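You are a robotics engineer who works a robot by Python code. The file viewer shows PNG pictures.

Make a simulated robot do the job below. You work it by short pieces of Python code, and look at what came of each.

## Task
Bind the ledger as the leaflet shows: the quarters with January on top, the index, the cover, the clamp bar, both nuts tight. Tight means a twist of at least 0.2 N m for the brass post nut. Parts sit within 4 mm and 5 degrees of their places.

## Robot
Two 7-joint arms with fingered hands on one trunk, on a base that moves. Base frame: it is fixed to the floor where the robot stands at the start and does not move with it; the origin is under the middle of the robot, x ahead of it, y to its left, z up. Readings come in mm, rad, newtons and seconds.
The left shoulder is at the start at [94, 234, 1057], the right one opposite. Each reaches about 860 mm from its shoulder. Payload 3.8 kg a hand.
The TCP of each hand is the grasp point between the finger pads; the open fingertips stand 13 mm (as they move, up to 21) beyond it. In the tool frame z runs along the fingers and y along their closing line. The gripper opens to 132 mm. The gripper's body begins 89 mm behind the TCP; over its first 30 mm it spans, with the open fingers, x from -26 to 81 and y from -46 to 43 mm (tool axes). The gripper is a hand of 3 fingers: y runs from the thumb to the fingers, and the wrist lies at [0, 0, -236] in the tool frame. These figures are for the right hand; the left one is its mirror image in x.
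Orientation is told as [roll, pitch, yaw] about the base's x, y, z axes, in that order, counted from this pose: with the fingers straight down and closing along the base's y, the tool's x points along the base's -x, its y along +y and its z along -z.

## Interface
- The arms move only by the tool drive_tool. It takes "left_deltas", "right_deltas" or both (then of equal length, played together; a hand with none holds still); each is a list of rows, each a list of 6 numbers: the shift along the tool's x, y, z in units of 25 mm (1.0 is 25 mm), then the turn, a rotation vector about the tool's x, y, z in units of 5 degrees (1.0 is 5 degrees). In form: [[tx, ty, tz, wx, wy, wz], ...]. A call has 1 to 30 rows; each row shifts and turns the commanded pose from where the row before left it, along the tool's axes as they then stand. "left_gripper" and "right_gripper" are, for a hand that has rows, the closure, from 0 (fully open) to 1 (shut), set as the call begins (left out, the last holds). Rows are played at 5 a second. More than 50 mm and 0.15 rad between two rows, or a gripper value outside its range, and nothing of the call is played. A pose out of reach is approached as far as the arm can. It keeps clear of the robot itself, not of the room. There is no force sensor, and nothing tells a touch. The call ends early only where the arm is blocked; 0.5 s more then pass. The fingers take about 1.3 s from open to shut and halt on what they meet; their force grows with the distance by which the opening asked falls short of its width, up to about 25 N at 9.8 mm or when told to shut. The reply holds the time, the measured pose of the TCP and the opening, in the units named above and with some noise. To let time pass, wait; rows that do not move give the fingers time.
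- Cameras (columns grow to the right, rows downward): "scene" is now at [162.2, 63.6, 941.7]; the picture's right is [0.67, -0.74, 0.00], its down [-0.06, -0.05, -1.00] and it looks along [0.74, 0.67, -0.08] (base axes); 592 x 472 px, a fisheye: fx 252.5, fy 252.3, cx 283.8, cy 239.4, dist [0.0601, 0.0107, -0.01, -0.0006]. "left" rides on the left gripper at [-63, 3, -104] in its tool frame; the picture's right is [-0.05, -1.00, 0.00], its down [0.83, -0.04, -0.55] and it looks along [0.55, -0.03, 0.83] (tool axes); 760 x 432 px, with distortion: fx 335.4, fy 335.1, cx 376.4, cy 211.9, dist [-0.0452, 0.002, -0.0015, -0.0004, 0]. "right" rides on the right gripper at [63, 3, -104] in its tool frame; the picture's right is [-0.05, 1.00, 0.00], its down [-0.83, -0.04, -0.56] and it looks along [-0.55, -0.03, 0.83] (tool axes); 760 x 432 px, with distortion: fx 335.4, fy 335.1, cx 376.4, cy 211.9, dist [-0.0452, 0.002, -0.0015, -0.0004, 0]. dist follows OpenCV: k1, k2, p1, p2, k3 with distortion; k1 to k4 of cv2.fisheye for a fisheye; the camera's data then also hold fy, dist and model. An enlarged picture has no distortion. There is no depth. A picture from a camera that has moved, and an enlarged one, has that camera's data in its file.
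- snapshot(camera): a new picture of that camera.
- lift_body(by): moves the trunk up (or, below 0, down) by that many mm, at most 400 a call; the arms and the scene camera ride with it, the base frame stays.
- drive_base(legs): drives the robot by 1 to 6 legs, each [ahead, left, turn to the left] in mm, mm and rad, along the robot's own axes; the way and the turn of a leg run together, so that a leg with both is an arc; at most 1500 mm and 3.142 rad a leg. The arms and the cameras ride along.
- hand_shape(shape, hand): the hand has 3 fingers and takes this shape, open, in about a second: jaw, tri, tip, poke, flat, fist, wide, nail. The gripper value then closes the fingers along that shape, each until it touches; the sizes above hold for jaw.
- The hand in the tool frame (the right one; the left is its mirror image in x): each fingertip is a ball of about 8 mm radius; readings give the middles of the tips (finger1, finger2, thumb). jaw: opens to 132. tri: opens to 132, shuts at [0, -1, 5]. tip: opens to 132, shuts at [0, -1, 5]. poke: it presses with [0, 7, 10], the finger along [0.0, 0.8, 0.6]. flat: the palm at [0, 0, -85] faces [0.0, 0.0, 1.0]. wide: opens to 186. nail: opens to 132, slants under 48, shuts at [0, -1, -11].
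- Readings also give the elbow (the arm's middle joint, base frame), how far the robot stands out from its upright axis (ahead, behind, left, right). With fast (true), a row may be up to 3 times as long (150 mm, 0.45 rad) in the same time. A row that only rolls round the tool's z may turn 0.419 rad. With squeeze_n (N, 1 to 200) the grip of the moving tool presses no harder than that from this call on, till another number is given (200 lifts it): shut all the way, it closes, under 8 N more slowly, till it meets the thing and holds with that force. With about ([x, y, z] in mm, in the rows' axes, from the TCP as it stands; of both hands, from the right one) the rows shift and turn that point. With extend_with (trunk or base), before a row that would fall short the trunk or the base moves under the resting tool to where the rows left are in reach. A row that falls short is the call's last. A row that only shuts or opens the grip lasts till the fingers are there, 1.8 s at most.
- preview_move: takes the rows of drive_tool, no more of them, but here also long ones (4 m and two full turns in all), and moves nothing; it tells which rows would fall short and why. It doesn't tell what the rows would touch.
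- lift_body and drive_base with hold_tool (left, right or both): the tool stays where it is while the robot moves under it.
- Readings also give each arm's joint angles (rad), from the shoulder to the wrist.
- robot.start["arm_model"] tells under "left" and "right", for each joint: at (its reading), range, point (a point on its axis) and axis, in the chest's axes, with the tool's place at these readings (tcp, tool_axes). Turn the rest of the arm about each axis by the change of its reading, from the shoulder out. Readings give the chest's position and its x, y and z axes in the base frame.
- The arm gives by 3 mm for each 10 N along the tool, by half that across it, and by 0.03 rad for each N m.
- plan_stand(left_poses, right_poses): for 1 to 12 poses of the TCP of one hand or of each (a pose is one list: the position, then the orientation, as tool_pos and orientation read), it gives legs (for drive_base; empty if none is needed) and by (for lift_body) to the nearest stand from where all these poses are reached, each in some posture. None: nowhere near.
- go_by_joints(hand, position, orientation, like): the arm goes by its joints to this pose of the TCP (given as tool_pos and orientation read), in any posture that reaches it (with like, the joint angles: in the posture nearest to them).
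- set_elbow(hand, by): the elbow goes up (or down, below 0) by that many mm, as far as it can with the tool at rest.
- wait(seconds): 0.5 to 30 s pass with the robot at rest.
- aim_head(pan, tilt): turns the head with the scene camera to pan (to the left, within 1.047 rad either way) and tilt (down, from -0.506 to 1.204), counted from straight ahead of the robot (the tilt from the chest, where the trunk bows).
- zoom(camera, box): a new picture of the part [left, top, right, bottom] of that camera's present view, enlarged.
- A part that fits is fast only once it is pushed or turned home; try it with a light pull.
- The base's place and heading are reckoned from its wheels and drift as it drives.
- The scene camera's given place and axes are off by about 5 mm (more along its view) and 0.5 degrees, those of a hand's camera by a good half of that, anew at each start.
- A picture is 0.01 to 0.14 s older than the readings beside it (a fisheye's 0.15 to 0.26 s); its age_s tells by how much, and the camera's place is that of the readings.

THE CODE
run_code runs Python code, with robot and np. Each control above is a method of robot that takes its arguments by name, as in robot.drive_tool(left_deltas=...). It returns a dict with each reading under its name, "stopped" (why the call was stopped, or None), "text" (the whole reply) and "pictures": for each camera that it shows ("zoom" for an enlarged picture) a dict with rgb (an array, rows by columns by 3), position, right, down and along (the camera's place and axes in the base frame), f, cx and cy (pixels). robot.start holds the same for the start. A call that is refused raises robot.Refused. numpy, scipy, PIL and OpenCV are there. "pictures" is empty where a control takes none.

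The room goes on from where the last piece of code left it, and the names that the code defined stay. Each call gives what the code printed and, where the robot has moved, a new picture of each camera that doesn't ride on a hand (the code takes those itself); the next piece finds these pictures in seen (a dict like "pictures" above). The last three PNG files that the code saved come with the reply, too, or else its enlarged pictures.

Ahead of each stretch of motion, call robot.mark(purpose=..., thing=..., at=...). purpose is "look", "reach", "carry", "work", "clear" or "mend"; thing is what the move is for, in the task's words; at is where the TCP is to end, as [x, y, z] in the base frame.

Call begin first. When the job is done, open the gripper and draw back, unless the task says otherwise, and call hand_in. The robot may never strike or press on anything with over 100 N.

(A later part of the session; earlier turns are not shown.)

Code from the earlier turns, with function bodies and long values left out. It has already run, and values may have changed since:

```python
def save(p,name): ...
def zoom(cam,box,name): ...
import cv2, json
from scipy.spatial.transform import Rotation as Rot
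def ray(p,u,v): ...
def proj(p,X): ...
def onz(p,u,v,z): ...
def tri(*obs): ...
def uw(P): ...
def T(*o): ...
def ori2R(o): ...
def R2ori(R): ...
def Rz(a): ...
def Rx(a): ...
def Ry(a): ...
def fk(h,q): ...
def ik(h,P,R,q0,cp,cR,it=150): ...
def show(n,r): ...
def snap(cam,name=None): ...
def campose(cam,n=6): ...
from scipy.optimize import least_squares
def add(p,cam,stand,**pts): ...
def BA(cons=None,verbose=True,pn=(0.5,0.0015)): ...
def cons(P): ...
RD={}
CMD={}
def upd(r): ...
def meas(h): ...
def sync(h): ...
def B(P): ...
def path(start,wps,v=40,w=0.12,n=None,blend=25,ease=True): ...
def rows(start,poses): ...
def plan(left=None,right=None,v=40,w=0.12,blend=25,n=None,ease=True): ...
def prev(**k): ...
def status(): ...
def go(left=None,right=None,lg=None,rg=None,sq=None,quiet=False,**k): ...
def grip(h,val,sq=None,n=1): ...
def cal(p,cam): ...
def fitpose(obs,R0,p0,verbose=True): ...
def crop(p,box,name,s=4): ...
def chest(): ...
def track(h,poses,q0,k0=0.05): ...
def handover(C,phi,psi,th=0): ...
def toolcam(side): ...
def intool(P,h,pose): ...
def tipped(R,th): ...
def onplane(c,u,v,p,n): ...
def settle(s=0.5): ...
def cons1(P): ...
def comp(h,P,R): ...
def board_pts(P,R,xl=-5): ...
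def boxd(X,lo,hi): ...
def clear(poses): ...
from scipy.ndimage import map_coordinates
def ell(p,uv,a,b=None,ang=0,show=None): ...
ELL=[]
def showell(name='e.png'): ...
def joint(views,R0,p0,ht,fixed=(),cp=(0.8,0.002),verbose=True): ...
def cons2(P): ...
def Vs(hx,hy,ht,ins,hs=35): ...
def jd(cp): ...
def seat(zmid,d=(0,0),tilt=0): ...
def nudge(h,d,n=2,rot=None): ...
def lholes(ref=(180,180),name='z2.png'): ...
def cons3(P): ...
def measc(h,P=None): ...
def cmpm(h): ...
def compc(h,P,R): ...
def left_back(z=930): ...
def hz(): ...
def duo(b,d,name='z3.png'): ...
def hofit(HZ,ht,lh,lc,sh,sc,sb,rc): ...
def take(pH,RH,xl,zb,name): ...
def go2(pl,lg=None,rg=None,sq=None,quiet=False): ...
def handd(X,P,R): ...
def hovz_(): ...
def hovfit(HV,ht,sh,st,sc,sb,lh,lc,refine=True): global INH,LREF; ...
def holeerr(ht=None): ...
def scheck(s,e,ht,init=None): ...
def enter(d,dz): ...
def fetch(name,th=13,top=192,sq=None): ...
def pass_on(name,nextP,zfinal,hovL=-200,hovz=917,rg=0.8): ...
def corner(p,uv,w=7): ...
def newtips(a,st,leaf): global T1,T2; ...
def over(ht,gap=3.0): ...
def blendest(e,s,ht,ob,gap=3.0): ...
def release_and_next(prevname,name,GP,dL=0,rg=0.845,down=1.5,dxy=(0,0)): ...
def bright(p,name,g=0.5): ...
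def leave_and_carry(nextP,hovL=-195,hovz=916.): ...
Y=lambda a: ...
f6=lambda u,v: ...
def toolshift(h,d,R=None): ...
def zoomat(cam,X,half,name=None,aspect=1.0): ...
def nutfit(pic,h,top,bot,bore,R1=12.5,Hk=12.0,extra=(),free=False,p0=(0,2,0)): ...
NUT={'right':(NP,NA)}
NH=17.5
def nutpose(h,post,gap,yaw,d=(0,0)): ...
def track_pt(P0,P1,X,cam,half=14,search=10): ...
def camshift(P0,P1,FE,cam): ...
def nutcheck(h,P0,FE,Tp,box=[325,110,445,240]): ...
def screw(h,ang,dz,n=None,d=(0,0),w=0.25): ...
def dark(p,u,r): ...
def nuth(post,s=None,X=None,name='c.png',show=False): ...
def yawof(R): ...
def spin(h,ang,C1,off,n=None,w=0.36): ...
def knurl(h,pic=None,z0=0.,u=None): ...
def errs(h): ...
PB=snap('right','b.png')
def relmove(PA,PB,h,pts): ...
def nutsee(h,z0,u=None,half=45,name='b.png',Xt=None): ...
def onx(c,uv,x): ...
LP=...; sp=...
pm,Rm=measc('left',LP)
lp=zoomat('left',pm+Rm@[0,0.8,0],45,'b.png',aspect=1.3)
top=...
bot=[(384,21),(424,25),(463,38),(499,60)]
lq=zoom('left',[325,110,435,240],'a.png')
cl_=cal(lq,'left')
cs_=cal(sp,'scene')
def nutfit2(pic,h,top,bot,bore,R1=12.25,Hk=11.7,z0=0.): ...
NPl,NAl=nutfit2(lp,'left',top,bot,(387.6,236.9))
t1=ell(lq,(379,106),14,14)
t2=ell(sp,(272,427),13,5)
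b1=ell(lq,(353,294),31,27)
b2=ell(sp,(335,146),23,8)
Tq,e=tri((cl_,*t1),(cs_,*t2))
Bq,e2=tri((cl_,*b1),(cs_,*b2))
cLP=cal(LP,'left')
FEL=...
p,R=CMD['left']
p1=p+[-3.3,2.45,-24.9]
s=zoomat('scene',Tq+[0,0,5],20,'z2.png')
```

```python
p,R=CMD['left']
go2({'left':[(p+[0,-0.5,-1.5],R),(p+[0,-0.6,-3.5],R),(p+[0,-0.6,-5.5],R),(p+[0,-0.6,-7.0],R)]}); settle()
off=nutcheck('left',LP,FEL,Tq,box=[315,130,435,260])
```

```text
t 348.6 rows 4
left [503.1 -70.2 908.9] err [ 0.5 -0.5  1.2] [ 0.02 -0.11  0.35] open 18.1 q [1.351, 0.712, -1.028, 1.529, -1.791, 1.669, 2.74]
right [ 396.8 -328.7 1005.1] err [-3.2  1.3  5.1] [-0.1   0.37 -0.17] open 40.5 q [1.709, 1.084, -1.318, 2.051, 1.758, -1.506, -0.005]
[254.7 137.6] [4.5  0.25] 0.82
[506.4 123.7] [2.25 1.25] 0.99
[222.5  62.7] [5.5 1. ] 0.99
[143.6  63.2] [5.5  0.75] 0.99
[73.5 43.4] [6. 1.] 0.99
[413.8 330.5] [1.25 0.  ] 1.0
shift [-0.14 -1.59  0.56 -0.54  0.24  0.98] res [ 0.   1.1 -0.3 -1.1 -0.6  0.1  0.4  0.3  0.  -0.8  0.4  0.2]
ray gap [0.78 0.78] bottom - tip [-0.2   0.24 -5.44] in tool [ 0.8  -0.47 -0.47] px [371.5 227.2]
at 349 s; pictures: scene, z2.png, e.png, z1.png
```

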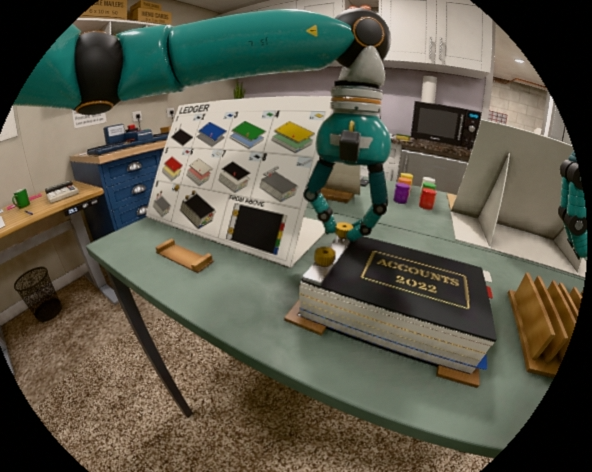

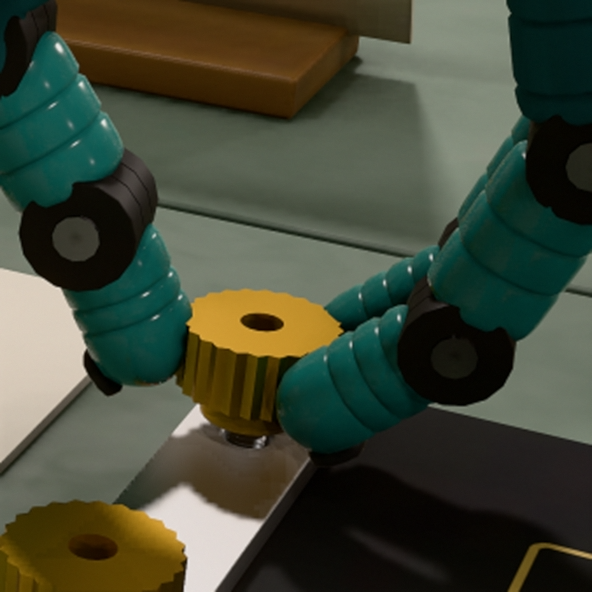

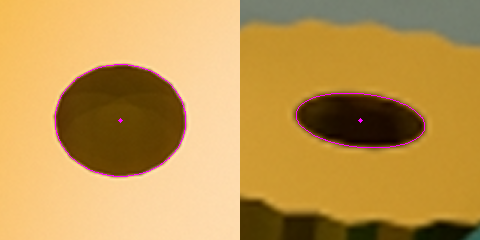

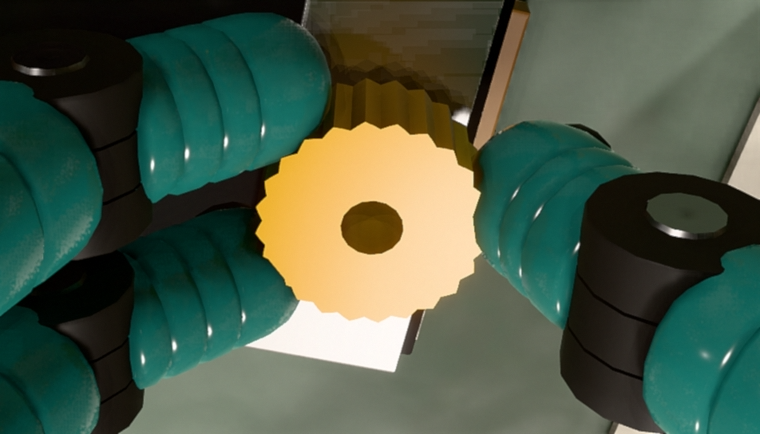

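```python
NUT['left']=(np.array([1.0,0.2,0.]),np.array([0,0,1.]))
def nuth2(name='c.png'):
    """height of nut 2's top over nut 1's, from the scene camera"""
    s=zoomat('scene',np.array([470,-70.5,905.]),22,name); c=cal(s,'scene'); out=[]
    for X,ab in ((np.array([435,-70.3,906.]),(25,12.5)),(np.array([504.7,-70.7,908.5]),(21,8.5))):
        u=proj(c,X)[0]; im=np.asarray(s['rgb']).astype(np.float32)[...,0]; S=cv2.GaussianBlur(im,(0,0),9,sigmaY=4.5)/cv2.GaussianBlur(im,(0,0),24,sigmaY=12); x0,y0=int(u[0]),int(u[1]); w=S[y0-24:y0+25,x0-20:x0+21]; j=np.unravel_index(w.argmin(),w.shape)
        out.append(ell(s,(x0-20+j[1],y0-24+j[0]),*ab))
    ELL.clear(); X1=onz(c,*out[0],905.9); o,d=ray(c,*out[1]); t=(X1[0]+70-o[0])/d[0]; X2=o+t*d
    print('nut 1',X1.round(1),'nut 2',X2.round(2),'above nut 1 by',round(X2[2]-X1[2],2),np.round(out,1).tolist()); return X2[2]-X1[2]
nuth2(); c0_,ph0,wy0=knurl('left')
p,R=CMD['left']; first=(p+[0,0,-1.3],R); CMD['left']=first; pl=[first]+screw('left',-5.55,-0.8,w=0.33); CMD['left']=(p,R)
r=robot.preview_move(left_deltas=rows(CMD['left'],pl)); print(r['text'][:200])
if r['text'].startswith('every row'):
    robot.mark(purpose='work',thing='brass post nut on the far post',at=B(pl[-1][0]))
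    go2({'left':pl}); print(RD['left_fingertips'])
    Z1=zoom('left',[315,140,435,260],'b.png'); knurl('left',Z1); nuth2()
```

```text
nut 1 [435.  -70.  905.9] nut 2 [505.04 -69.95 909.96] above nut 1 by 4.06 [[198.6, 402.8], [370.1, 174.6]]
centre [1.21 0.3  0.  ] r 12.02 knurl 9.32 0.137 bore 2.3 0.01 | in hand 24.3 in room (mod 45, falls when turned clockwise) 30.2
every row is in reach
left fingertips at the last pose, as now bent (base frame): [[429.0, 284.0, 903.0], [429.0, 308.0, 904.0], [396.0, 294.0, 904.0]]
t 353.3 rows 19
left [504.  -70.1 908.1] err [1.2 0.3 2.5] [ 0.03 -0.24  0.17] open 18.2 q [1.491, 0.77, -1.255, 1.531, -1.646, 1.508, -2.789]
right [ 396.6 -328.7 1005.1] err [-3.4  1.3  5.1] [-0.1   0.37 -0.17] open 40.5 q [1.709, 1.084, -1.318, 2.051, 1.758, -1.506, -0.005]
[[-12.3, 13.6, 4.8], [11.9, 14.5, 4.4], [-0.3, -19.0, 4.0]]
b.png 3.61 times; it has an f, cx and cy of its own (434, 760, 3) 1209.5 384.8 260.1
centre [1.27 0.46 0.  ] r 12.03 knurl 7.61 0.125 bore 22.1 0.011 | in hand 22.6 in room (mod 45, falls when turned clockwise) 28.7
nut 1 [435.1 -69.9 905.9] nut 2 [505.11 -69.84 909.09] above nut 1 by 3.19 [[198.0, 402.2], [369.1, 179.3]]
at 353 s; pictures: scene, b.png, c.png
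```

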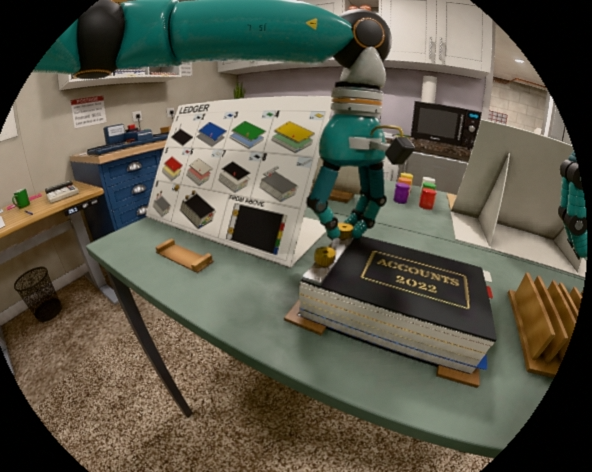

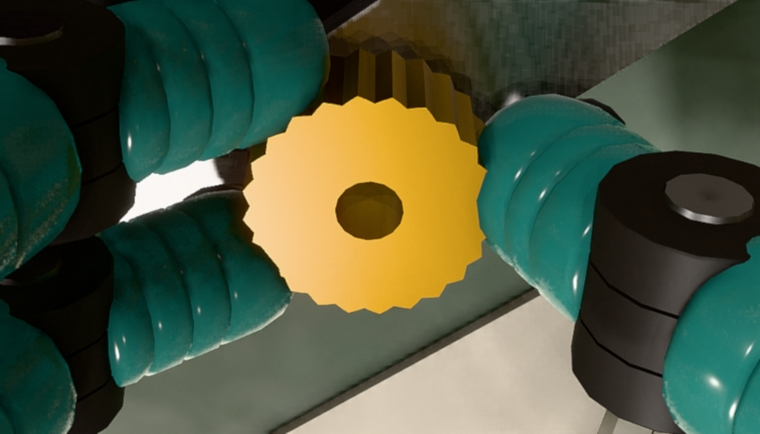

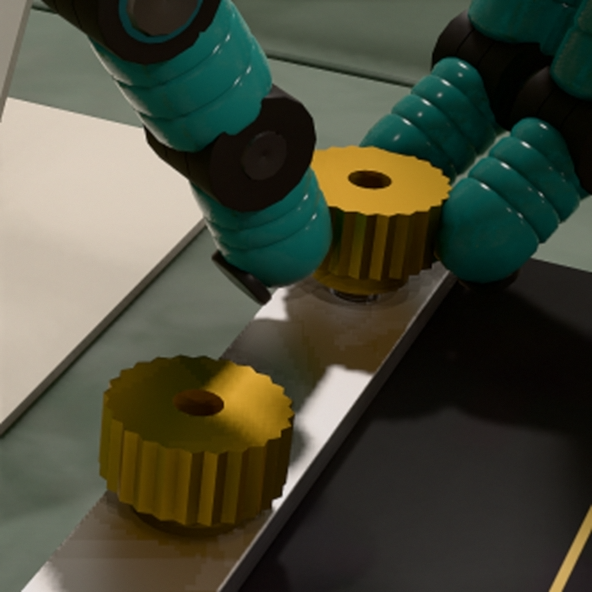

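```python
BOXL=[315,140,435,260]
def seeopen(h='left'):
    pic=robot.zoom(camera=h,box=BOXL)['pictures']['zoom']; save(pic,'b.png'); return nutsee(h,0.)
def unwind(ang,dz=0.6,OFF=np.array([0.8,0.4,0.]),lg=0.80):
    p,R=CMD['left']; C=p+R@NUT['left'][0]
    pl=[CMD['left']]+spin('left',ang,C+[0,0,dz],OFF)
    robot.mark(purpose='work',thing='brass post nut on the far post (new grip)',at=B(pl[-1][0]))
    go2({'left':pl},lg=lg,quiet=True); print('open',RD['left_opening'],*errs('left'),'q7',RD['left_joint angles'][6],'cmd centre',C.round(1))
unwind(5.6); Cn=nutsee('left',0.); knurl('left'); nuth2()
```

```text
open 37.2 [ 0.3 -0.7  3.3] [ 0.24 -0.01  0.47] q7 2.789 cmd centre [503.6 -69.7 905.6]
nut top in tool [-0.62 -0.08  0.05] bore px [395.9 214.9] W [503.3 -71.  909.5]
centre [-0.67 -0.06  0.  ] r 12.05 knurl 13.52 0.149 bore 6.6 0.011 | in hand 28.5 in room (mod 45, falls when turned clockwise) 28.8
nut 1 [435.  -69.9 905.9] nut 2 [504.97 -69.83 909.1 ] above nut 1 by 3.2 [[198.2, 402.6], [369.1, 179.5]]
at 358 s; pictures: scene, b.png, c.png
```

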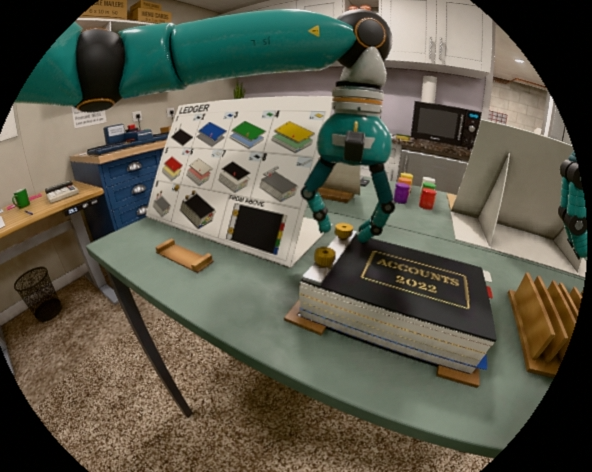

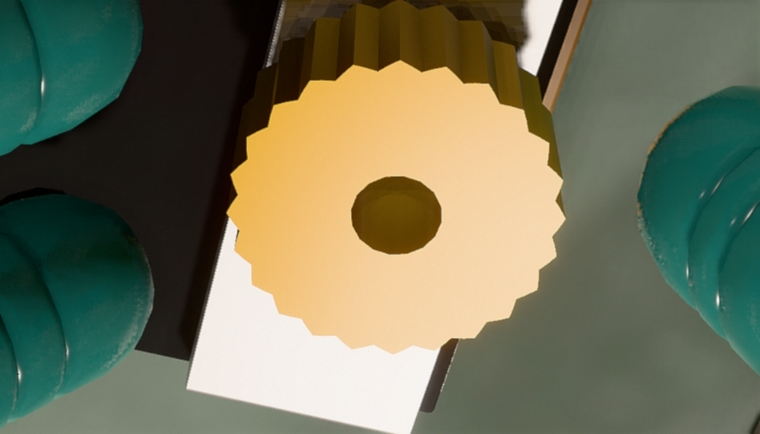

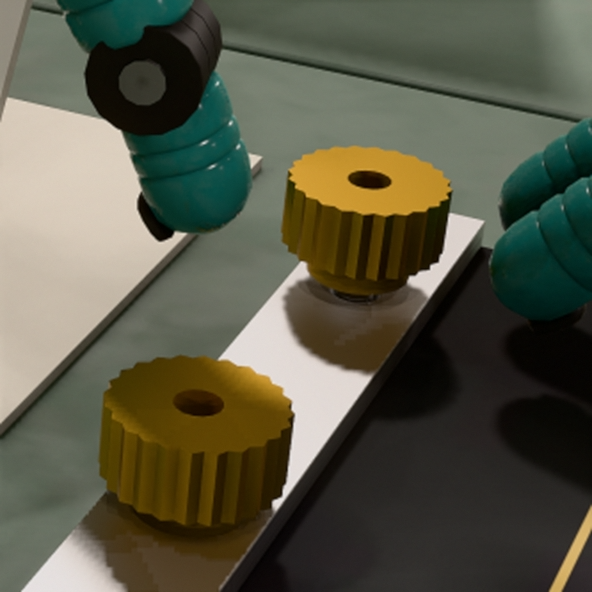

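```python
def regrip(Cn,sq=12,want=np.array([0.6,0.4,-0.3]),n=6):
    p,R=CMD['left']; p1=p+R@(Cn-want)
    robot.mark(purpose='work',thing='brass post nut on the far post',at=B(p1))
    go2({'left':[(p1,R)]*n},lg=1.0,sq=sq,quiet=True); print('shut',RD['left_opening'],RD['left_fingertips'],*errs('left'))
    c0_,ph0,wy0=knurl('left'); NUT['left']=(np.array([c0_[0]+0.2,c0_[1],0.]),np.array([0,0,1.])); return c0_,ph0,wy0
def stroke(ang=5.6):
    pl=screw('left',-ang,-ang/6.283,w=0.33); go2({'left':pl},quiet=True); print(RD['left_fingertips'],*errs('left'),'q7',RD['left_joint angles'][6])
    Z1=zoom('left',BOXL,'b.png'); c1_,ph,wy=knurl('left',Z1); NUT['left']=(np.array([c1_[0],c1_[1],0.]),np.array([0,0,1.])); return c1_,ph,wy
regrip(Cn); stroke(); nuth2()
```

```text
shut 18.4 [[-11.9, 13.6, 4.6], [11.9, 16.7, 4.7], [-0.4, -19.6, 3.8]] [ 0.7 -1.7  2.1] [0.17 0.04 0.41]
centre [2.02 0.32 0.  ] r 12.11 knurl 13.51 0.154 bore 6.7 0.01 | in hand 28.5 in room (mod 45, falls when turned clockwise) 28.8
[[-12.4, 12.4, 5.0], [11.9, 16.7, 4.7], [-0.5, -18.7, 4.6]] [-0.5 -2.2  1.5] [ 0.28 -0.3  -0.11] q7 -2.786
b.png 3.61 times; it has an f, cx and cy of its own (434, 760, 3) 1209.5 384.8 260.1
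centre [3.07 0.71 0.  ] r 12.15 knurl 11.86 0.144 bore 4.0 0.01 | in hand 26.9 in room (mod 45, falls when turned clockwise) 24.3
nut 1 [434.9 -70.1 905.9] nut 2 [504.93 -70.06 908.26] above nut 1 by 2.36 [[206.0, 403.0], [376.9, 184.6]]
at 364 s; pictures: scene, b.png, c.png
```

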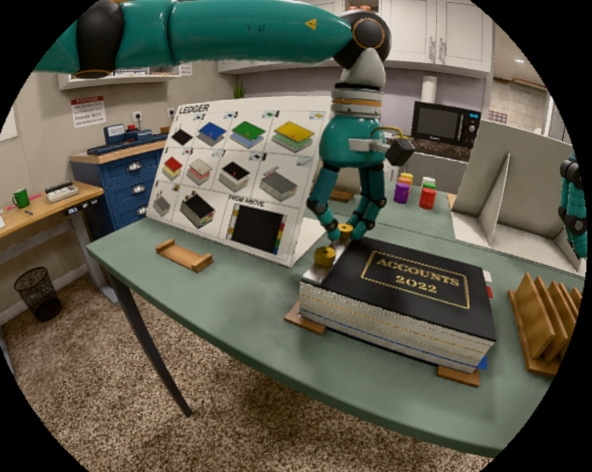

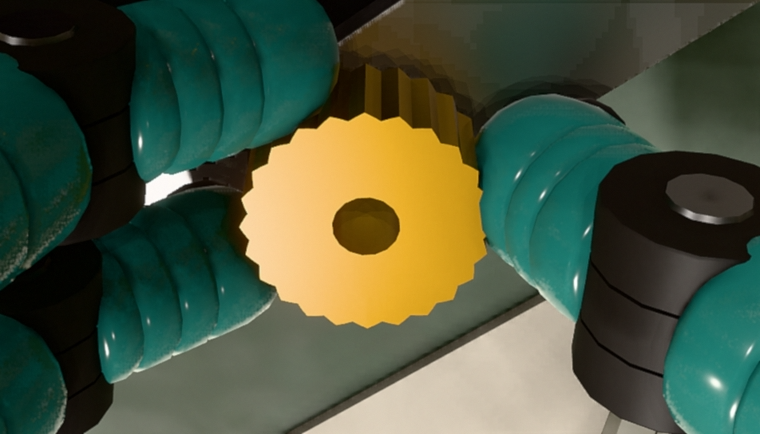

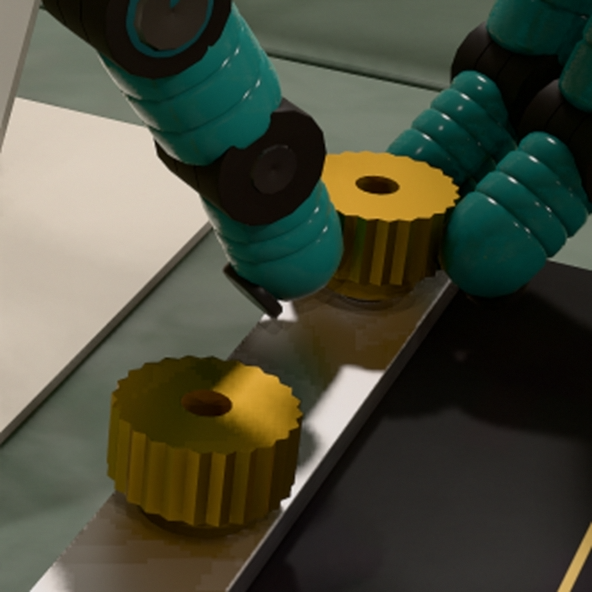

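```python
unwind(5.6,dz=0.8,OFF=np.array([0.3,0.4,0.])); Cn=nutsee('left',0.)
if np.linalg.norm(Cn)<4:
    regrip(Cn,want=np.array([-0.1,0.4,0.0])); stroke(); nuth2()
```

```text
open 36.5 [-0.  -1.2  1.9] [0.1  0.08 0.3 ] q7 2.78 cmd centre [504.5 -68.7 905. ]
nut top in tool [-1.83  1.1  -1.19] bore px [380.3 203.6] W [504.4 -70.9 908.5]
shut 16.3 [[-11.8, 14.1, 4.8], [11.8, 15.6, 5.5], [0.6, -17.9, 3.9]] [ 1.5 -0.7  0.5] [0.06 0.01 0.24]
centre [ 0.33  0.98 -0.  ] r 12.05 knurl 2.96 0.135 bore 10.6 0.011 | in hand 33.0 in room (mod 45, falls when turned clockwise) 24.2
[[-11.8, 14.1, 4.8], [11.8, 15.6, 5.5], [0.6, -17.9, 3.9]] [ 1.9 -0.4  0.6] [ 0.12 -0.31  0.11] q7 -2.787
b.png 3.61 times; it has an f, cx and cy of its own (434, 760, 3) 1209.5 384.8 260.1
centre [0.55 1.33 0.  ] r 12.05 knurl 14.04 0.143 bore 6.4 0.011 | in hand 29.0 in room (mod 45, falls when turned clockwise) 22.2
nut 1 [435.1 -69.7 905.9] nut 2 [505.05 -69.75 907.34] above nut 1 by 1.44 [[197.6, 402.2], [367.8, 189.5]]
at 375 s; pictures: scene, b.png, c.png
```

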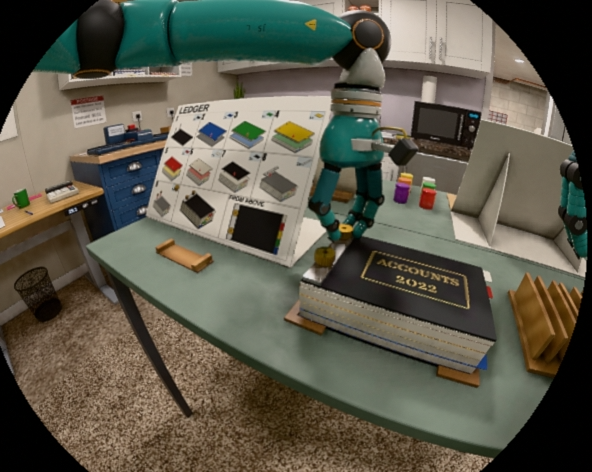

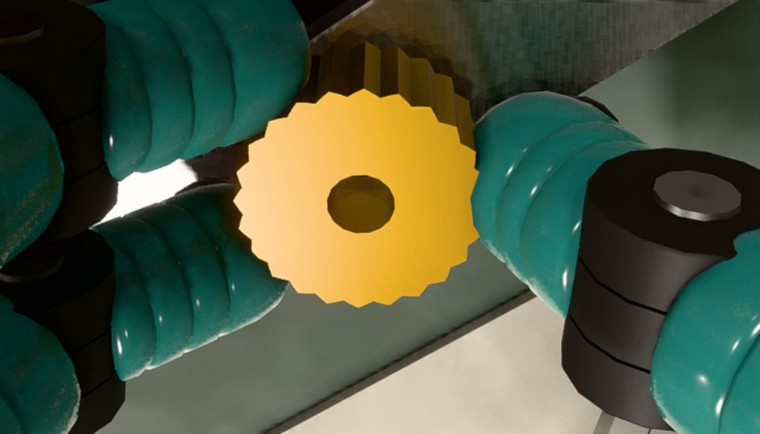

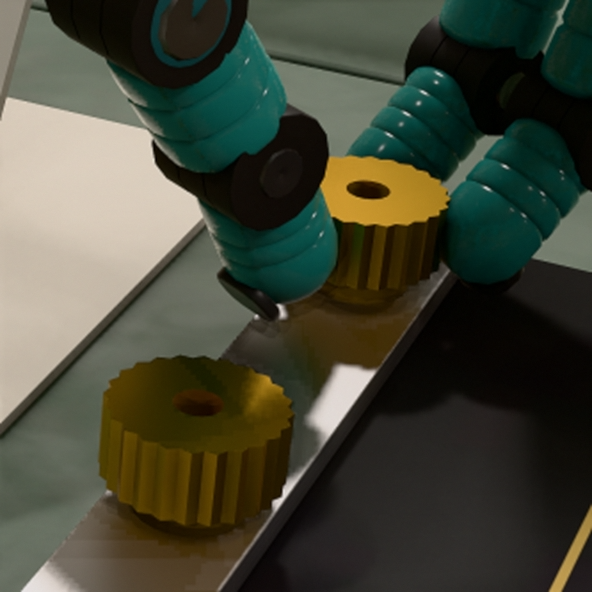

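```python
unwind(5.6,dz=0.0,OFF=np.array([0.8,0.8,0.])); Cn=nutsee('left',0.)
if np.linalg.norm(Cn)<4:
    regrip(Cn,want=np.array([0.1,0.6,0.0])); stroke(); nuth2()
```

```text
open 36.9 [ 0.5 -0.1  0.1] [0.22 0.05 0.18] q7 2.787 cmd centre [503.6 -70.5 906.1]
nut top in tool [ 0.6   0.36 -1.18] bore px [389.1 232.8] W [503.8 -72.  907.5]
shut 16.6 [[-12.7, 14.8, 5.2], [12.3, 15.3, 6.1], [0.2, -17.5, 3.8]] [ 1.5 -0.2 -0.3] [0.22 0.05 0.07]
centre [0.18 1.1  0.  ] r 12.05 knurl 4.66 0.139 bore 11.5 0.012 | in hand 34.7 in room (mod 45, falls when turned clockwise) 22.2
[[-12.7, 14.8, 5.2], [12.3, 15.3, 6.1], [-0.1, -17.2, 4.2]] [ 0.6 -0.5  0.1] [ 0.02 -0.16 -0.11] q7 -2.796
b.png 3.61 times; it has an f, cx and cy of its own (434, 760, 3) 1209.5 384.8 260.1
centre [0.06 1.57 0.  ] r 11.98 knurl 4.19 0.134 bore 11.5 0.01 | in hand 34.2 in room (mod 45, falls when turned clockwise) 16.8
nut 1 [435.6 -71.3 905.9] nut 2 [505.6  -69.93 906.22] above nut 1 by 0.32 [[210.7, 403.0], [369.3, 194.7]]
at 385 s; pictures: scene, b.png, c.png
```

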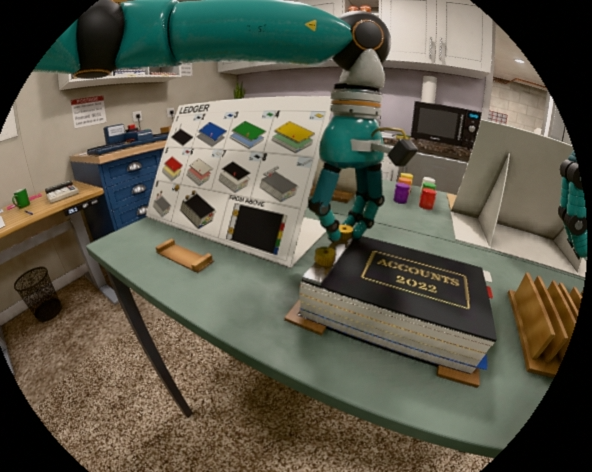

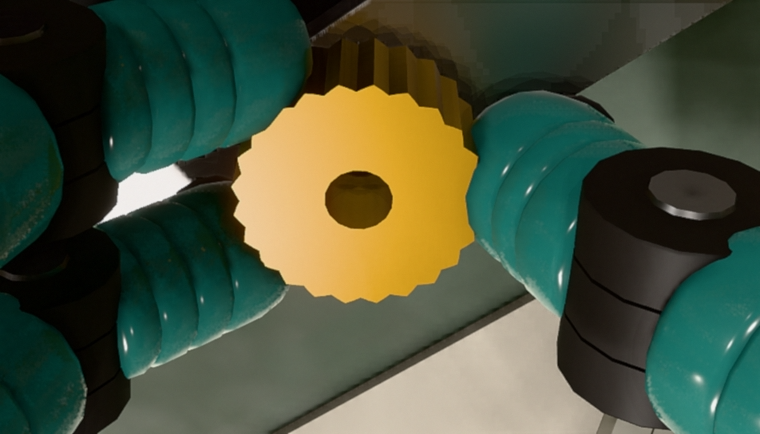

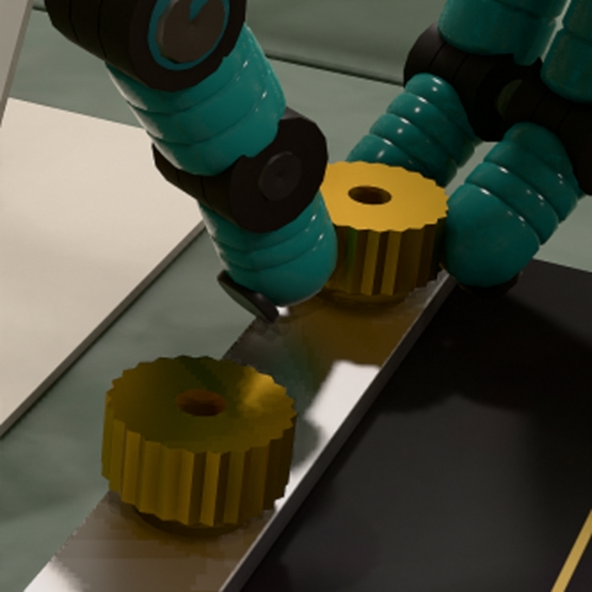

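```python
unwind(5.6,dz=0.3,OFF=np.array([1.0,0.9,0.])); Cn=nutsee('left',0.)
if np.linalg.norm(Cn)<4:
    c0_,ph0,wy0=regrip(Cn,sq=200,want=np.array([0.7,0.8,-0.4]),n=7)
    c1_,ph,wy=stroke(2.5); nuth2()
```

```text
open 37.0 [ 1.6 -1.6 -1.9] [-0.03 -0.12  0.01] q7 2.784 cmd centre [503.9 -71.  906.3]
nut top in tool [ 0.21 -0.67 -0.65] bore px [403.5 225.1] W [503.5 -71.2 906.6]
shut 16.7 [[-11.6, 10.0, 5.5], [12.0, 15.9, 4.5], [0.2, -17.4, 2.5]] [-0.4 -1.5 -1.8] [ 0.08 -0.1  -0.16]
centre [2.29 1.2  0.  ] r 12.15 knurl 13.77 0.126 bore 21.3 0.012 | in hand 43.8 in room (mod 45, falls when turned clockwise) 13.0
[[-11.6, 10.0, 5.5], [12.1, 16.9, 5.0], [0.0, -16.1, 2.9]] [ 1.4 -1.4 -2.5] [ 0.38 -0.26 -0.23] q7 0.281
b.png 3.61 times; it has an f, cx and cy of its own (434, 760, 3) 1209.5 384.8 260.1
centre [2.78 1.78 0.  ] r 12.18 knurl 0.58 0.143 bore 0.5 0.011 | in hand 0.6 in room (mod 45, falls when turned clockwise) 2.8
nut 1 [435.1 -70.7 905.9] nut 2 [505.09 -70.16 906.18] above nut 1 by 0.28 [[204.3, 404.4], [369.5, 197.2]]
at 394 s; pictures: scene, b.png, c.png
```

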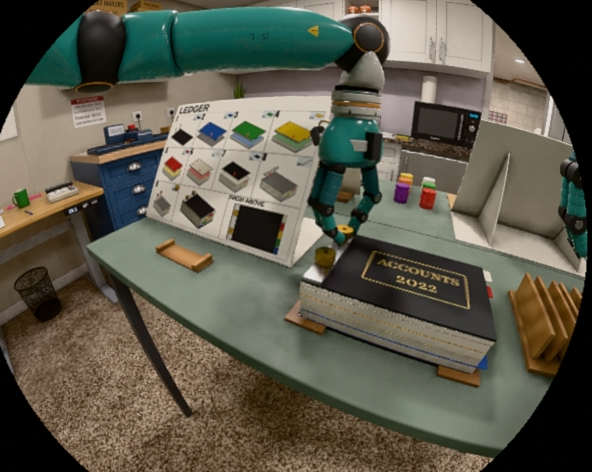

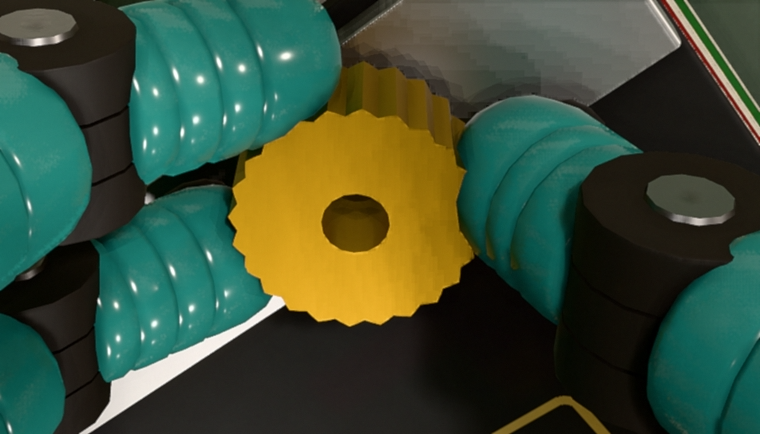

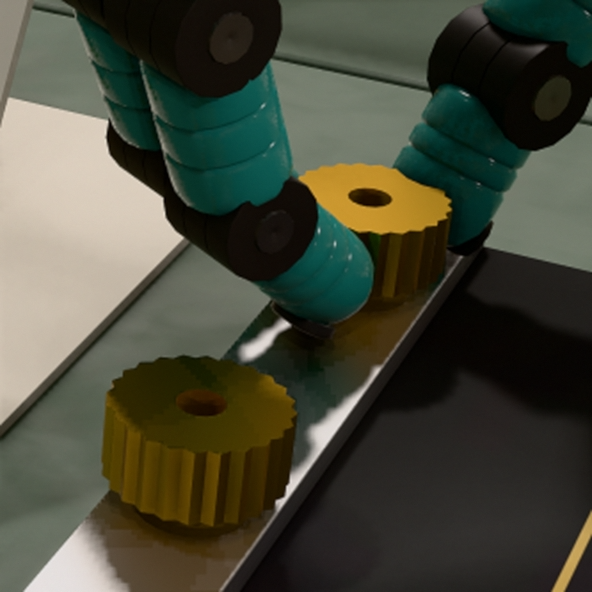

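```python
wy0=wy; tot=1422
robot.mark(purpose='work',thing='brass post nut on the far post (tighten)',at=B(CMD['left'][0]))
for i in range(8):
    pl=screw('left',-0.36,-0.03,n=2); go2({'left':pl},quiet=True); PA=snap('left')
    print(i,RD['left_fingertips'],*errs('left'),RD['left_joint angles'][6])
    Z1=zoom('left',BOXL,'b.png'); c1_,ph,wy=knurl('left',Z1); dw=(wy0-wy+10)%45-10; tot+=dw; print('nut turned',round(dw,1),'of 20.6; total',round(tot))
    wy0=wy
    if dw<5 or np.linalg.norm(c1_[:2]-NUT['left'][0][:2])>2.5: break
    NUT['left']=(np.array([c1_[0],c1_[1],0.]),np.array([0,0,1.]))
save(PA,'a.png'); nuth2()
```

```text
0 [[-11.6, 10.0, 5.5], [12.1, 16.9, 5.0], [0.0, -16.1, 2.9]] [ 0.8  0.1 -0.5] [ 0.16 -0.43 -0.34] -0.079
b.png 3.61 times; it has an f, cx and cy of its own (434, 760, 3) 1209.5 384.8 260.1
centre [2.87 1.92 0.  ] r 12.15 knurl 0.37 0.128 bore 0.3 0.012 | in hand 0.4 in room (mod 45, falls when turned clockwise) 27.4
nut turned 20.4 of 20.6; total 1442
1 [[-11.6, 10.0, 5.5], [12.1, 16.9, 5.0], [0.0, -16.1, 2.9]] [ 1.3 -1.1 -1.4] [ 0.17 -0.38  0.17] -0.428
b.png 3.61 times; it has an f, cx and cy of its own (434, 760, 3) 1209.5 384.8 260.1
centre [ 2.69  1.85 -0.  ] r 12.21 knurl 0.9 0.11 bore 1.2 0.015 | in hand 0.9 in room (mod 45, falls when turned clockwise) 6.6
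nut turned 20.8 of 20.6; total 1463
2 [[-12.0, 11.7, 4.6], [12.1, 16.9, 5.0], [0.0, -16.1, 2.9]] [ 3.5 -1.7 -1.3] [ 0.28 -0.3  -0.17] -0.791
b.png 3.61 times; it has an f, cx and cy of its own (434, 760, 3) 1209.5 384.8 260.1
centre [3.1  1.91 0.  ] r 12.15 knurl 13.75 0.113 bore 20.8 0.011 | in hand 43.8 in room (mod 45, falls when turned clockwise) 32.9
nut turned 18.7 of 20.6; total 1482
3 [[-12.0, 9.1, 3.7], [12.1, 16.9, 5.0], [-0.1, -15.4, 3.5]] [ 3.4 -2.6 -1.1] [ 0.25 -0.45  0.17] -1.136
b.png 3.61 times; it has an f, cx and cy of its own (434, 760, 3) 1209.5 384.8 260.1
centre [0.17 4.3  0.  ] r 11.65 knurl 7.33 0.034 bore 14.0 0.012 | in hand 37.3 in room (mod 45, falls when turned clockwise) 19.1
nut turned 13.8 of 20.6; total 1496
nut 1 [435.5 -69.9 905.9] nut 2 [505.55 -68.87 911.97] above nut 1 by 6.07 [[199.6, 401.3], [366.5, 160.2]]
at 397 s; pictures: scene, b.png, a.png, c.png
```

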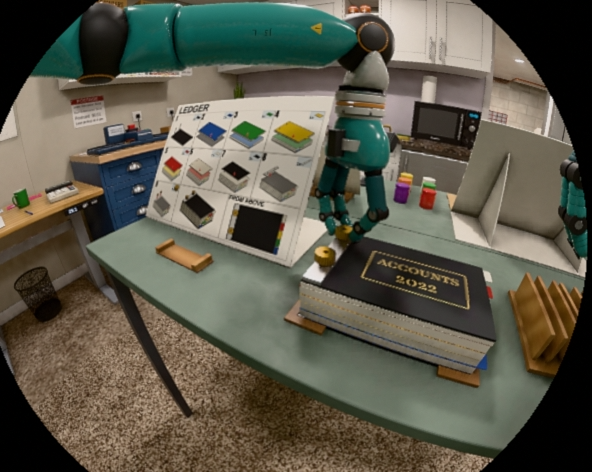

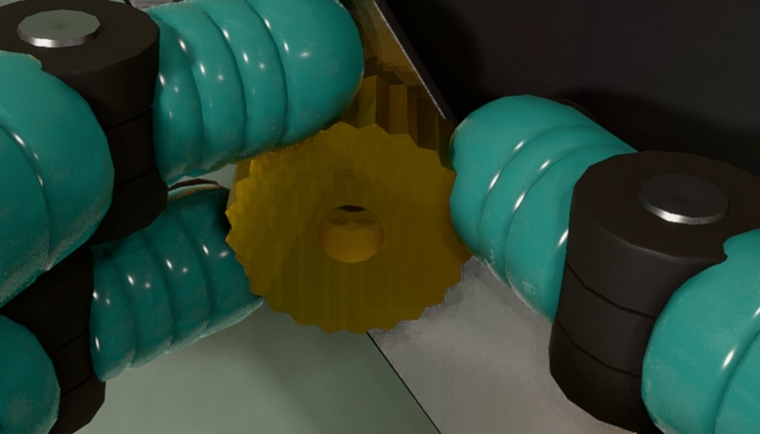

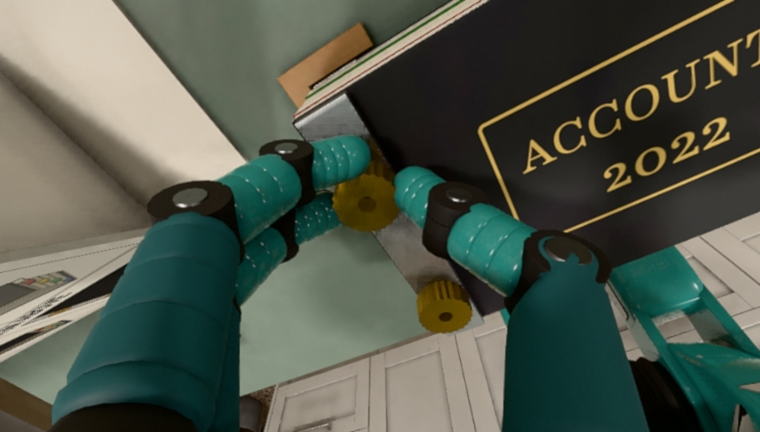

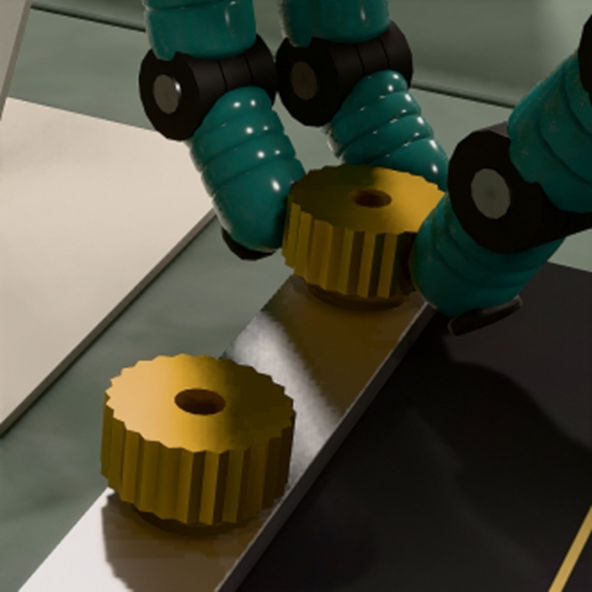

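```python
def knurl2(h,pic=None,u=None,z0=0.):
    """fit the toothed outline of the nut's top (centre, height, phase) by its edge strength"""
    pic=pic or robot.zoom(camera=h,box=[325,140,445,260] if h=='right' else BOXL)['pictures']['zoom']
    pm,Rm=measc(h,pic); ct=intool(pic,h,(pm,Rm)); im=np.log(cv2.GaussianBlur(np.asarray(pic['rgb']).astype(np.float32),(0,0),1.0)+12)
    gx=cv2.Sobel(im,cv2.CV_32F,1,0); gy=cv2.Sobel(im,cv2.CV_32F,0,1); G=np.minimum(np.sqrt((gx**2+gy**2).sum(-1)),0.8)
    th=np.radians(np.arange(0,360,1.5)+0.75); rr=12.42-0.78*(1-np.abs((np.degrees(th)%15)-7.5)/7.5)
    def pts(x,r=rr,t=th): return proj(ct,np.array(x[:3])+np.stack([r*np.cos(t+x[3]),r*np.sin(t+x[3]),0*t],1))
    def cost(x,Gs): U=pts(x); return -map_coordinates(Gs,[U[:,1],U[:,0]],order=1,mode='nearest').mean()
    from scipy.optimize import minimize
    o,d=ray(ct,*u) if u is not None else (None,None); C=o+d*(z0-o[2])/d[2] if u is not None else NUT[h][0].copy()
    Gs=cv2.GaussianBlur(G,(0,0),2.0); best=min(((cost([C[0]+a,C[1]+b,z,0.],Gs)+cost([C[0]+a,C[1]+b,z,0.13],Gs),a,b,z) for a in np.arange(-2.4,2.5,0.4) for b in np.arange(-2,2.1,0.4) for z in(-1.5,0,1.5)))
    x0=np.array([C[0]+best[1],C[1]+best[2],best[3]])
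    rs=[minimize(cost,np.r_[x0,ph],args=(G,),method='Nelder-Mead',options=dict(initial_simplex=np.r_[x0,ph]+np.vstack([np.zeros(4),np.diag([.3,.3,.6,.03])]),xatol=1e-3,fatol=1e-5)) for ph in np.radians([0,3,6,9,12])]
    s_=min(rs,key=lambda s_:s_.fun); x=s_.x; ph=np.degrees(x[3])%15; wy=(np.degrees(yawof(Rm))-ph)%15
    print('centre',x[:3].round(2),'phase',ph.round(2),'room (mod 15)',wy.round(2),'fit',round(-s_.fun,2)); return x[:3],ph,wy
c1_,ph,wy=knurl2('left',Z1,u=(351,234))
print('before: room',32.9%15)
```

```text
centre [4.37 2.34 0.66] phase 8.55 room (mod 15) 2.85 fit 0.75
before: room 2.8999999999999986
at 397 s; pictures: none, as the robot has not moved
```

```python
NUT['left']=(np.array([3.9,2.3,0.]),np.array([0,0,1.])); wy0=wy
p,R=CMD['left']; d=-(R@np.array([-1.2,0,0]))[:2]
print('cmd centre',(p+R@NUT['left'][0]).round(1),d.round(2))
pl=screw('left',-0.17,0,n=2,d=(1.5,-1.0)); go2({'left':pl},quiet=True); PA=snap('left','a.png')
print(RD['left_fingertips'],*errs('left'),RD['left_joint angles'][6])
Z1=zoom('left',BOXL,'b.png'); c1_,ph,wy=knurl2('left',Z1); print('nut turned',round((wy0-wy+2.5)%15-2.5,1),'of 9.7')
```

```text
cmd centre [503.2 -68.5 906.4] [-1.    0.67]
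[[-11.5, 8.2, 3.3], [12.9, 17.3, 4.7], [-0.1, -15.4, 3.5]] [ 1.8 -1.2 -0.8] [ 0.25 -0.24  0.  ] -1.311
b.png 3.61 times; it has an f, cx and cy of its own (434, 760, 3) 1209.5 384.8 260.1
centre [4.63 2.23 0.35] phase 7.3 room (mod 15) 9.14 fit 0.77
nut turned 8.7 of 9.7
at 398 s; pictures: scene, a.png, b.png
```

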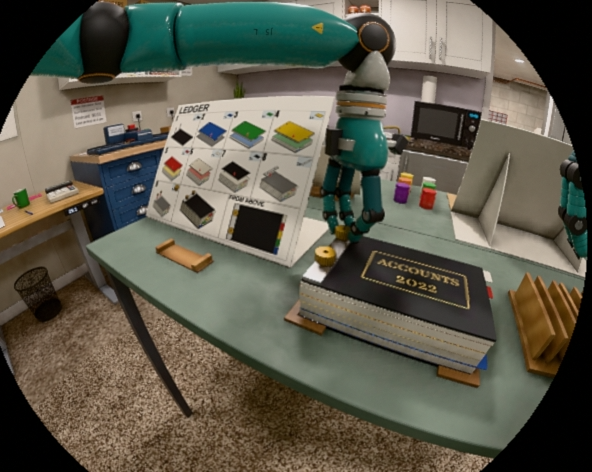

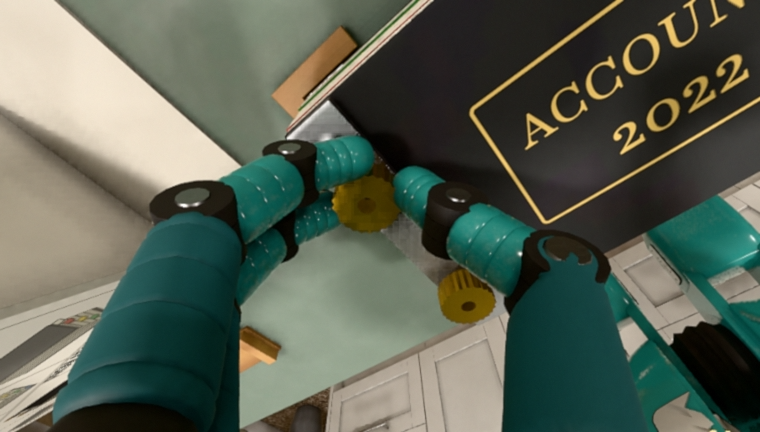

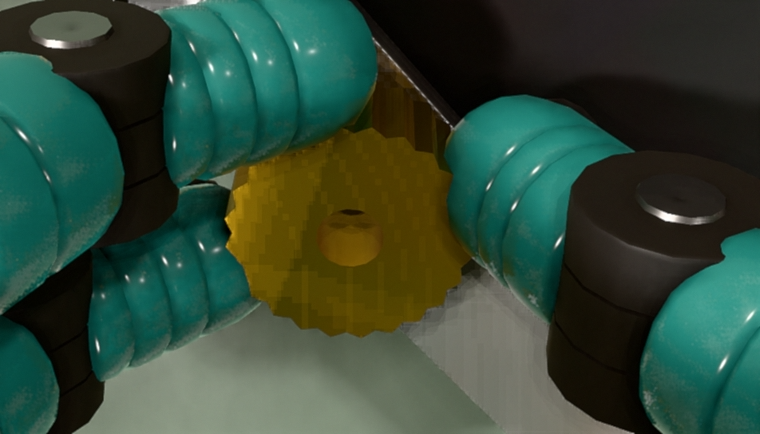

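```python
tot=1506; wy0=wy
for i in range(5):
    NUT['left']=(np.array([c1_[0]-0.3,c1_[1],0.]),np.array([0,0,1.])); p,R=CMD['left']; d=(R@np.array([0.6 if i<2 else 0,0,0]))[:2]
    pl=screw('left',-0.19,-0.1,n=2,d=d); go2({'left':pl},quiet=True); PA=snap('left','a.png')
    print(RD['left_fingertips'],*errs('left'),RD['left_joint angles'][6])
    Z1=zoom('left',BOXL,'b.png'); c1_,ph,wy=knurl2('left',Z1); dw=(wy0-wy+2.5)%15-2.5; tot+=dw; print('nut turned',round(dw,1),'of 10.9; total',round(tot)); wy0=wy
    if dw<2.5 or c1_[0]>6.5: break
```

```text
[[-11.5, 8.2, 3.3], [12.9, 17.3, 4.7], [-0.1, -15.4, 3.5]] [ 1.4 -0.7 -0.4] [ 0.33 -0.47  0.  ] -1.492
b.png 3.61 times; it has an f, cx and cy of its own (434, 760, 3) 1209.5 384.8 260.1
centre [4.57 2.31 0.41] phase 6.76 room (mod 15) 13.71 fit 0.77
nut turned 10.4 of 10.9; total 1516
[[-11.5, 8.2, 3.3], [12.9, 17.3, 4.7], [-0.1, -15.4, 3.5]] [ 2.1 -2.2 -1.9] [-0.02 -0.64  0.12] -1.677
b.png 3.61 times; it has an f, cx and cy of its own (434, 760, 3) 1209.5 384.8 260.1
centre [ 4.04  2.38 -0.36] phase 5.2 room (mod 15) 4.47 fit 0.74
nut turned 9.2 of 10.9; total 1526
[[-11.5, 8.2, 3.3], [12.9, 17.3, 4.7], [-0.1, -15.4, 3.5]] [ 2.4 -2.5 -1.6] [ 0.15 -0.38  0.11] -1.866
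b.png 3.61 times; it has an f, cx and cy of its own (434, 760, 3) 1209.5 384.8 260.1
centre [4.93 2.13 0.77] phase 3.23 room (mod 15) 10.84 fit 0.77
nut turned 8.6 of 10.9; total 1534
[[-11.7, 8.6, 4.2], [11.9, 17.0, 5.1], [-0.7, -15.7, 2.9]] [ 2.3 -1.9 -0.7] [ 0.03 -0.51  0.23] -2.051
b.png 3.61 times; it has an f, cx and cy of its own (434, 760, 3) 1209.5 384.8 260.1
centre [4.69 2.13 0.83] phase 14.17 room (mod 15) 3.89 fit 0.71
nut turned 7.0 of 10.9; total 1541
[[-12.6, 9.9, 5.3], [11.9, 17.0, 5.1], [-0.7, -15.7, 2.9]] [ 1.8 -1.3  0.6] [-0.08 -0.16  0.34] -2.241
b.png 3.61 times; it has an f, cx and cy of its own (434, 760, 3) 1209.5 384.8 260.1
centre [3.83 2.16 0.5 ] phase 4.29 room (mod 15) 3.02 fit 0.72
nut turned 0.9 of 10.9; total 1542
at 402 s; pictures: scene, a.png, b.png
```

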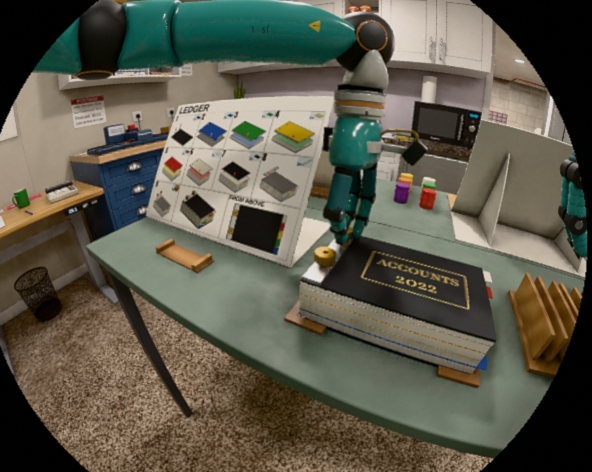

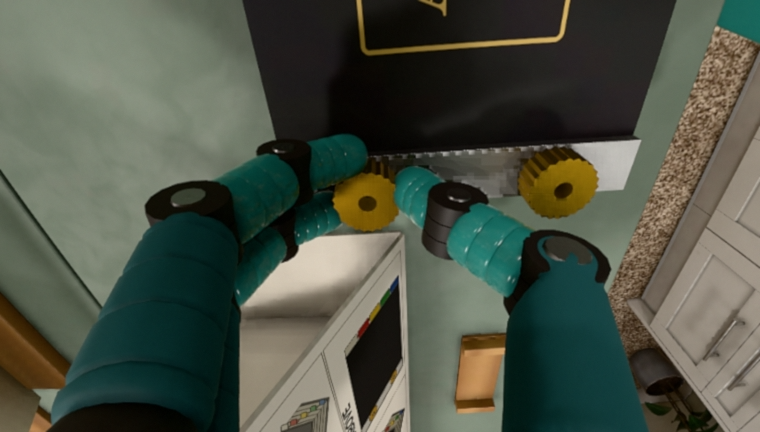

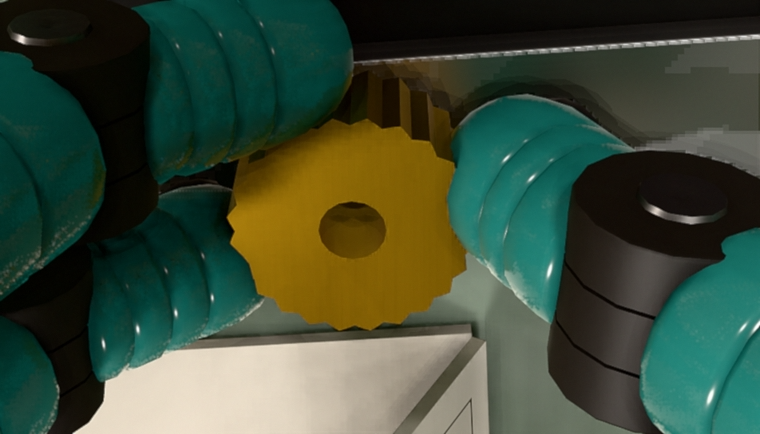

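```python
print(RD['time_s'],RD['left_joint angles'],RD['left_orientation'],PA.get('age_s'))
PA0=PA; PA1=snap('left'); print(PA1['rd']['time_s'],PA1.get('age_s'))
settle(0.5); PA2=snap('left'); print(PA2['rd']['time_s'],RD['left_joint angles'],RD['left_orientation'])
robot.mark(purpose='clear',thing='brass post nut on the far post',at=B(CMD['left'][0]))
r=grip('left',0.80); PB=snap('left','b.png'); print(PB['rd']['time_s'],RD['left_joint angles'],RD['left_orientation'])
pts=[((366,52),885.3),((560,38),885.3),((443,12),885.3),((636,138),885.3),((624,188),890),((462,336),840),((457,410),840),((495,405),840),((402,235),826),((398,280),840),((385,310),840),((402,355),850),((700,120),0),((730,70),0),((670,180),0),((715,345),500),((735,385),500),((690,110),0),((742,50),0)]
for Q in (PA1,PA2,PB): relmove(PA0,Q,'left',pts)
c1_,ph,wy=knurl2('left')
```

```text
401.7 [1.487, 0.763, -1.257, 1.529, -1.648, 1.504, -2.241] [0.003, -0.001, -0.946] 0.08
Traceback (most recent call last):
  File "code196", line 2, in <module>
    PA0=PA; PA1=snap('left'); print(PA1['rd']['time_s'],PA1.get('age_s'))
                                    ~~~~~~~~~^^^^^^^^^^
KeyError: 'time_s'
at 402 s; pictures: none, as the robot has not moved
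```

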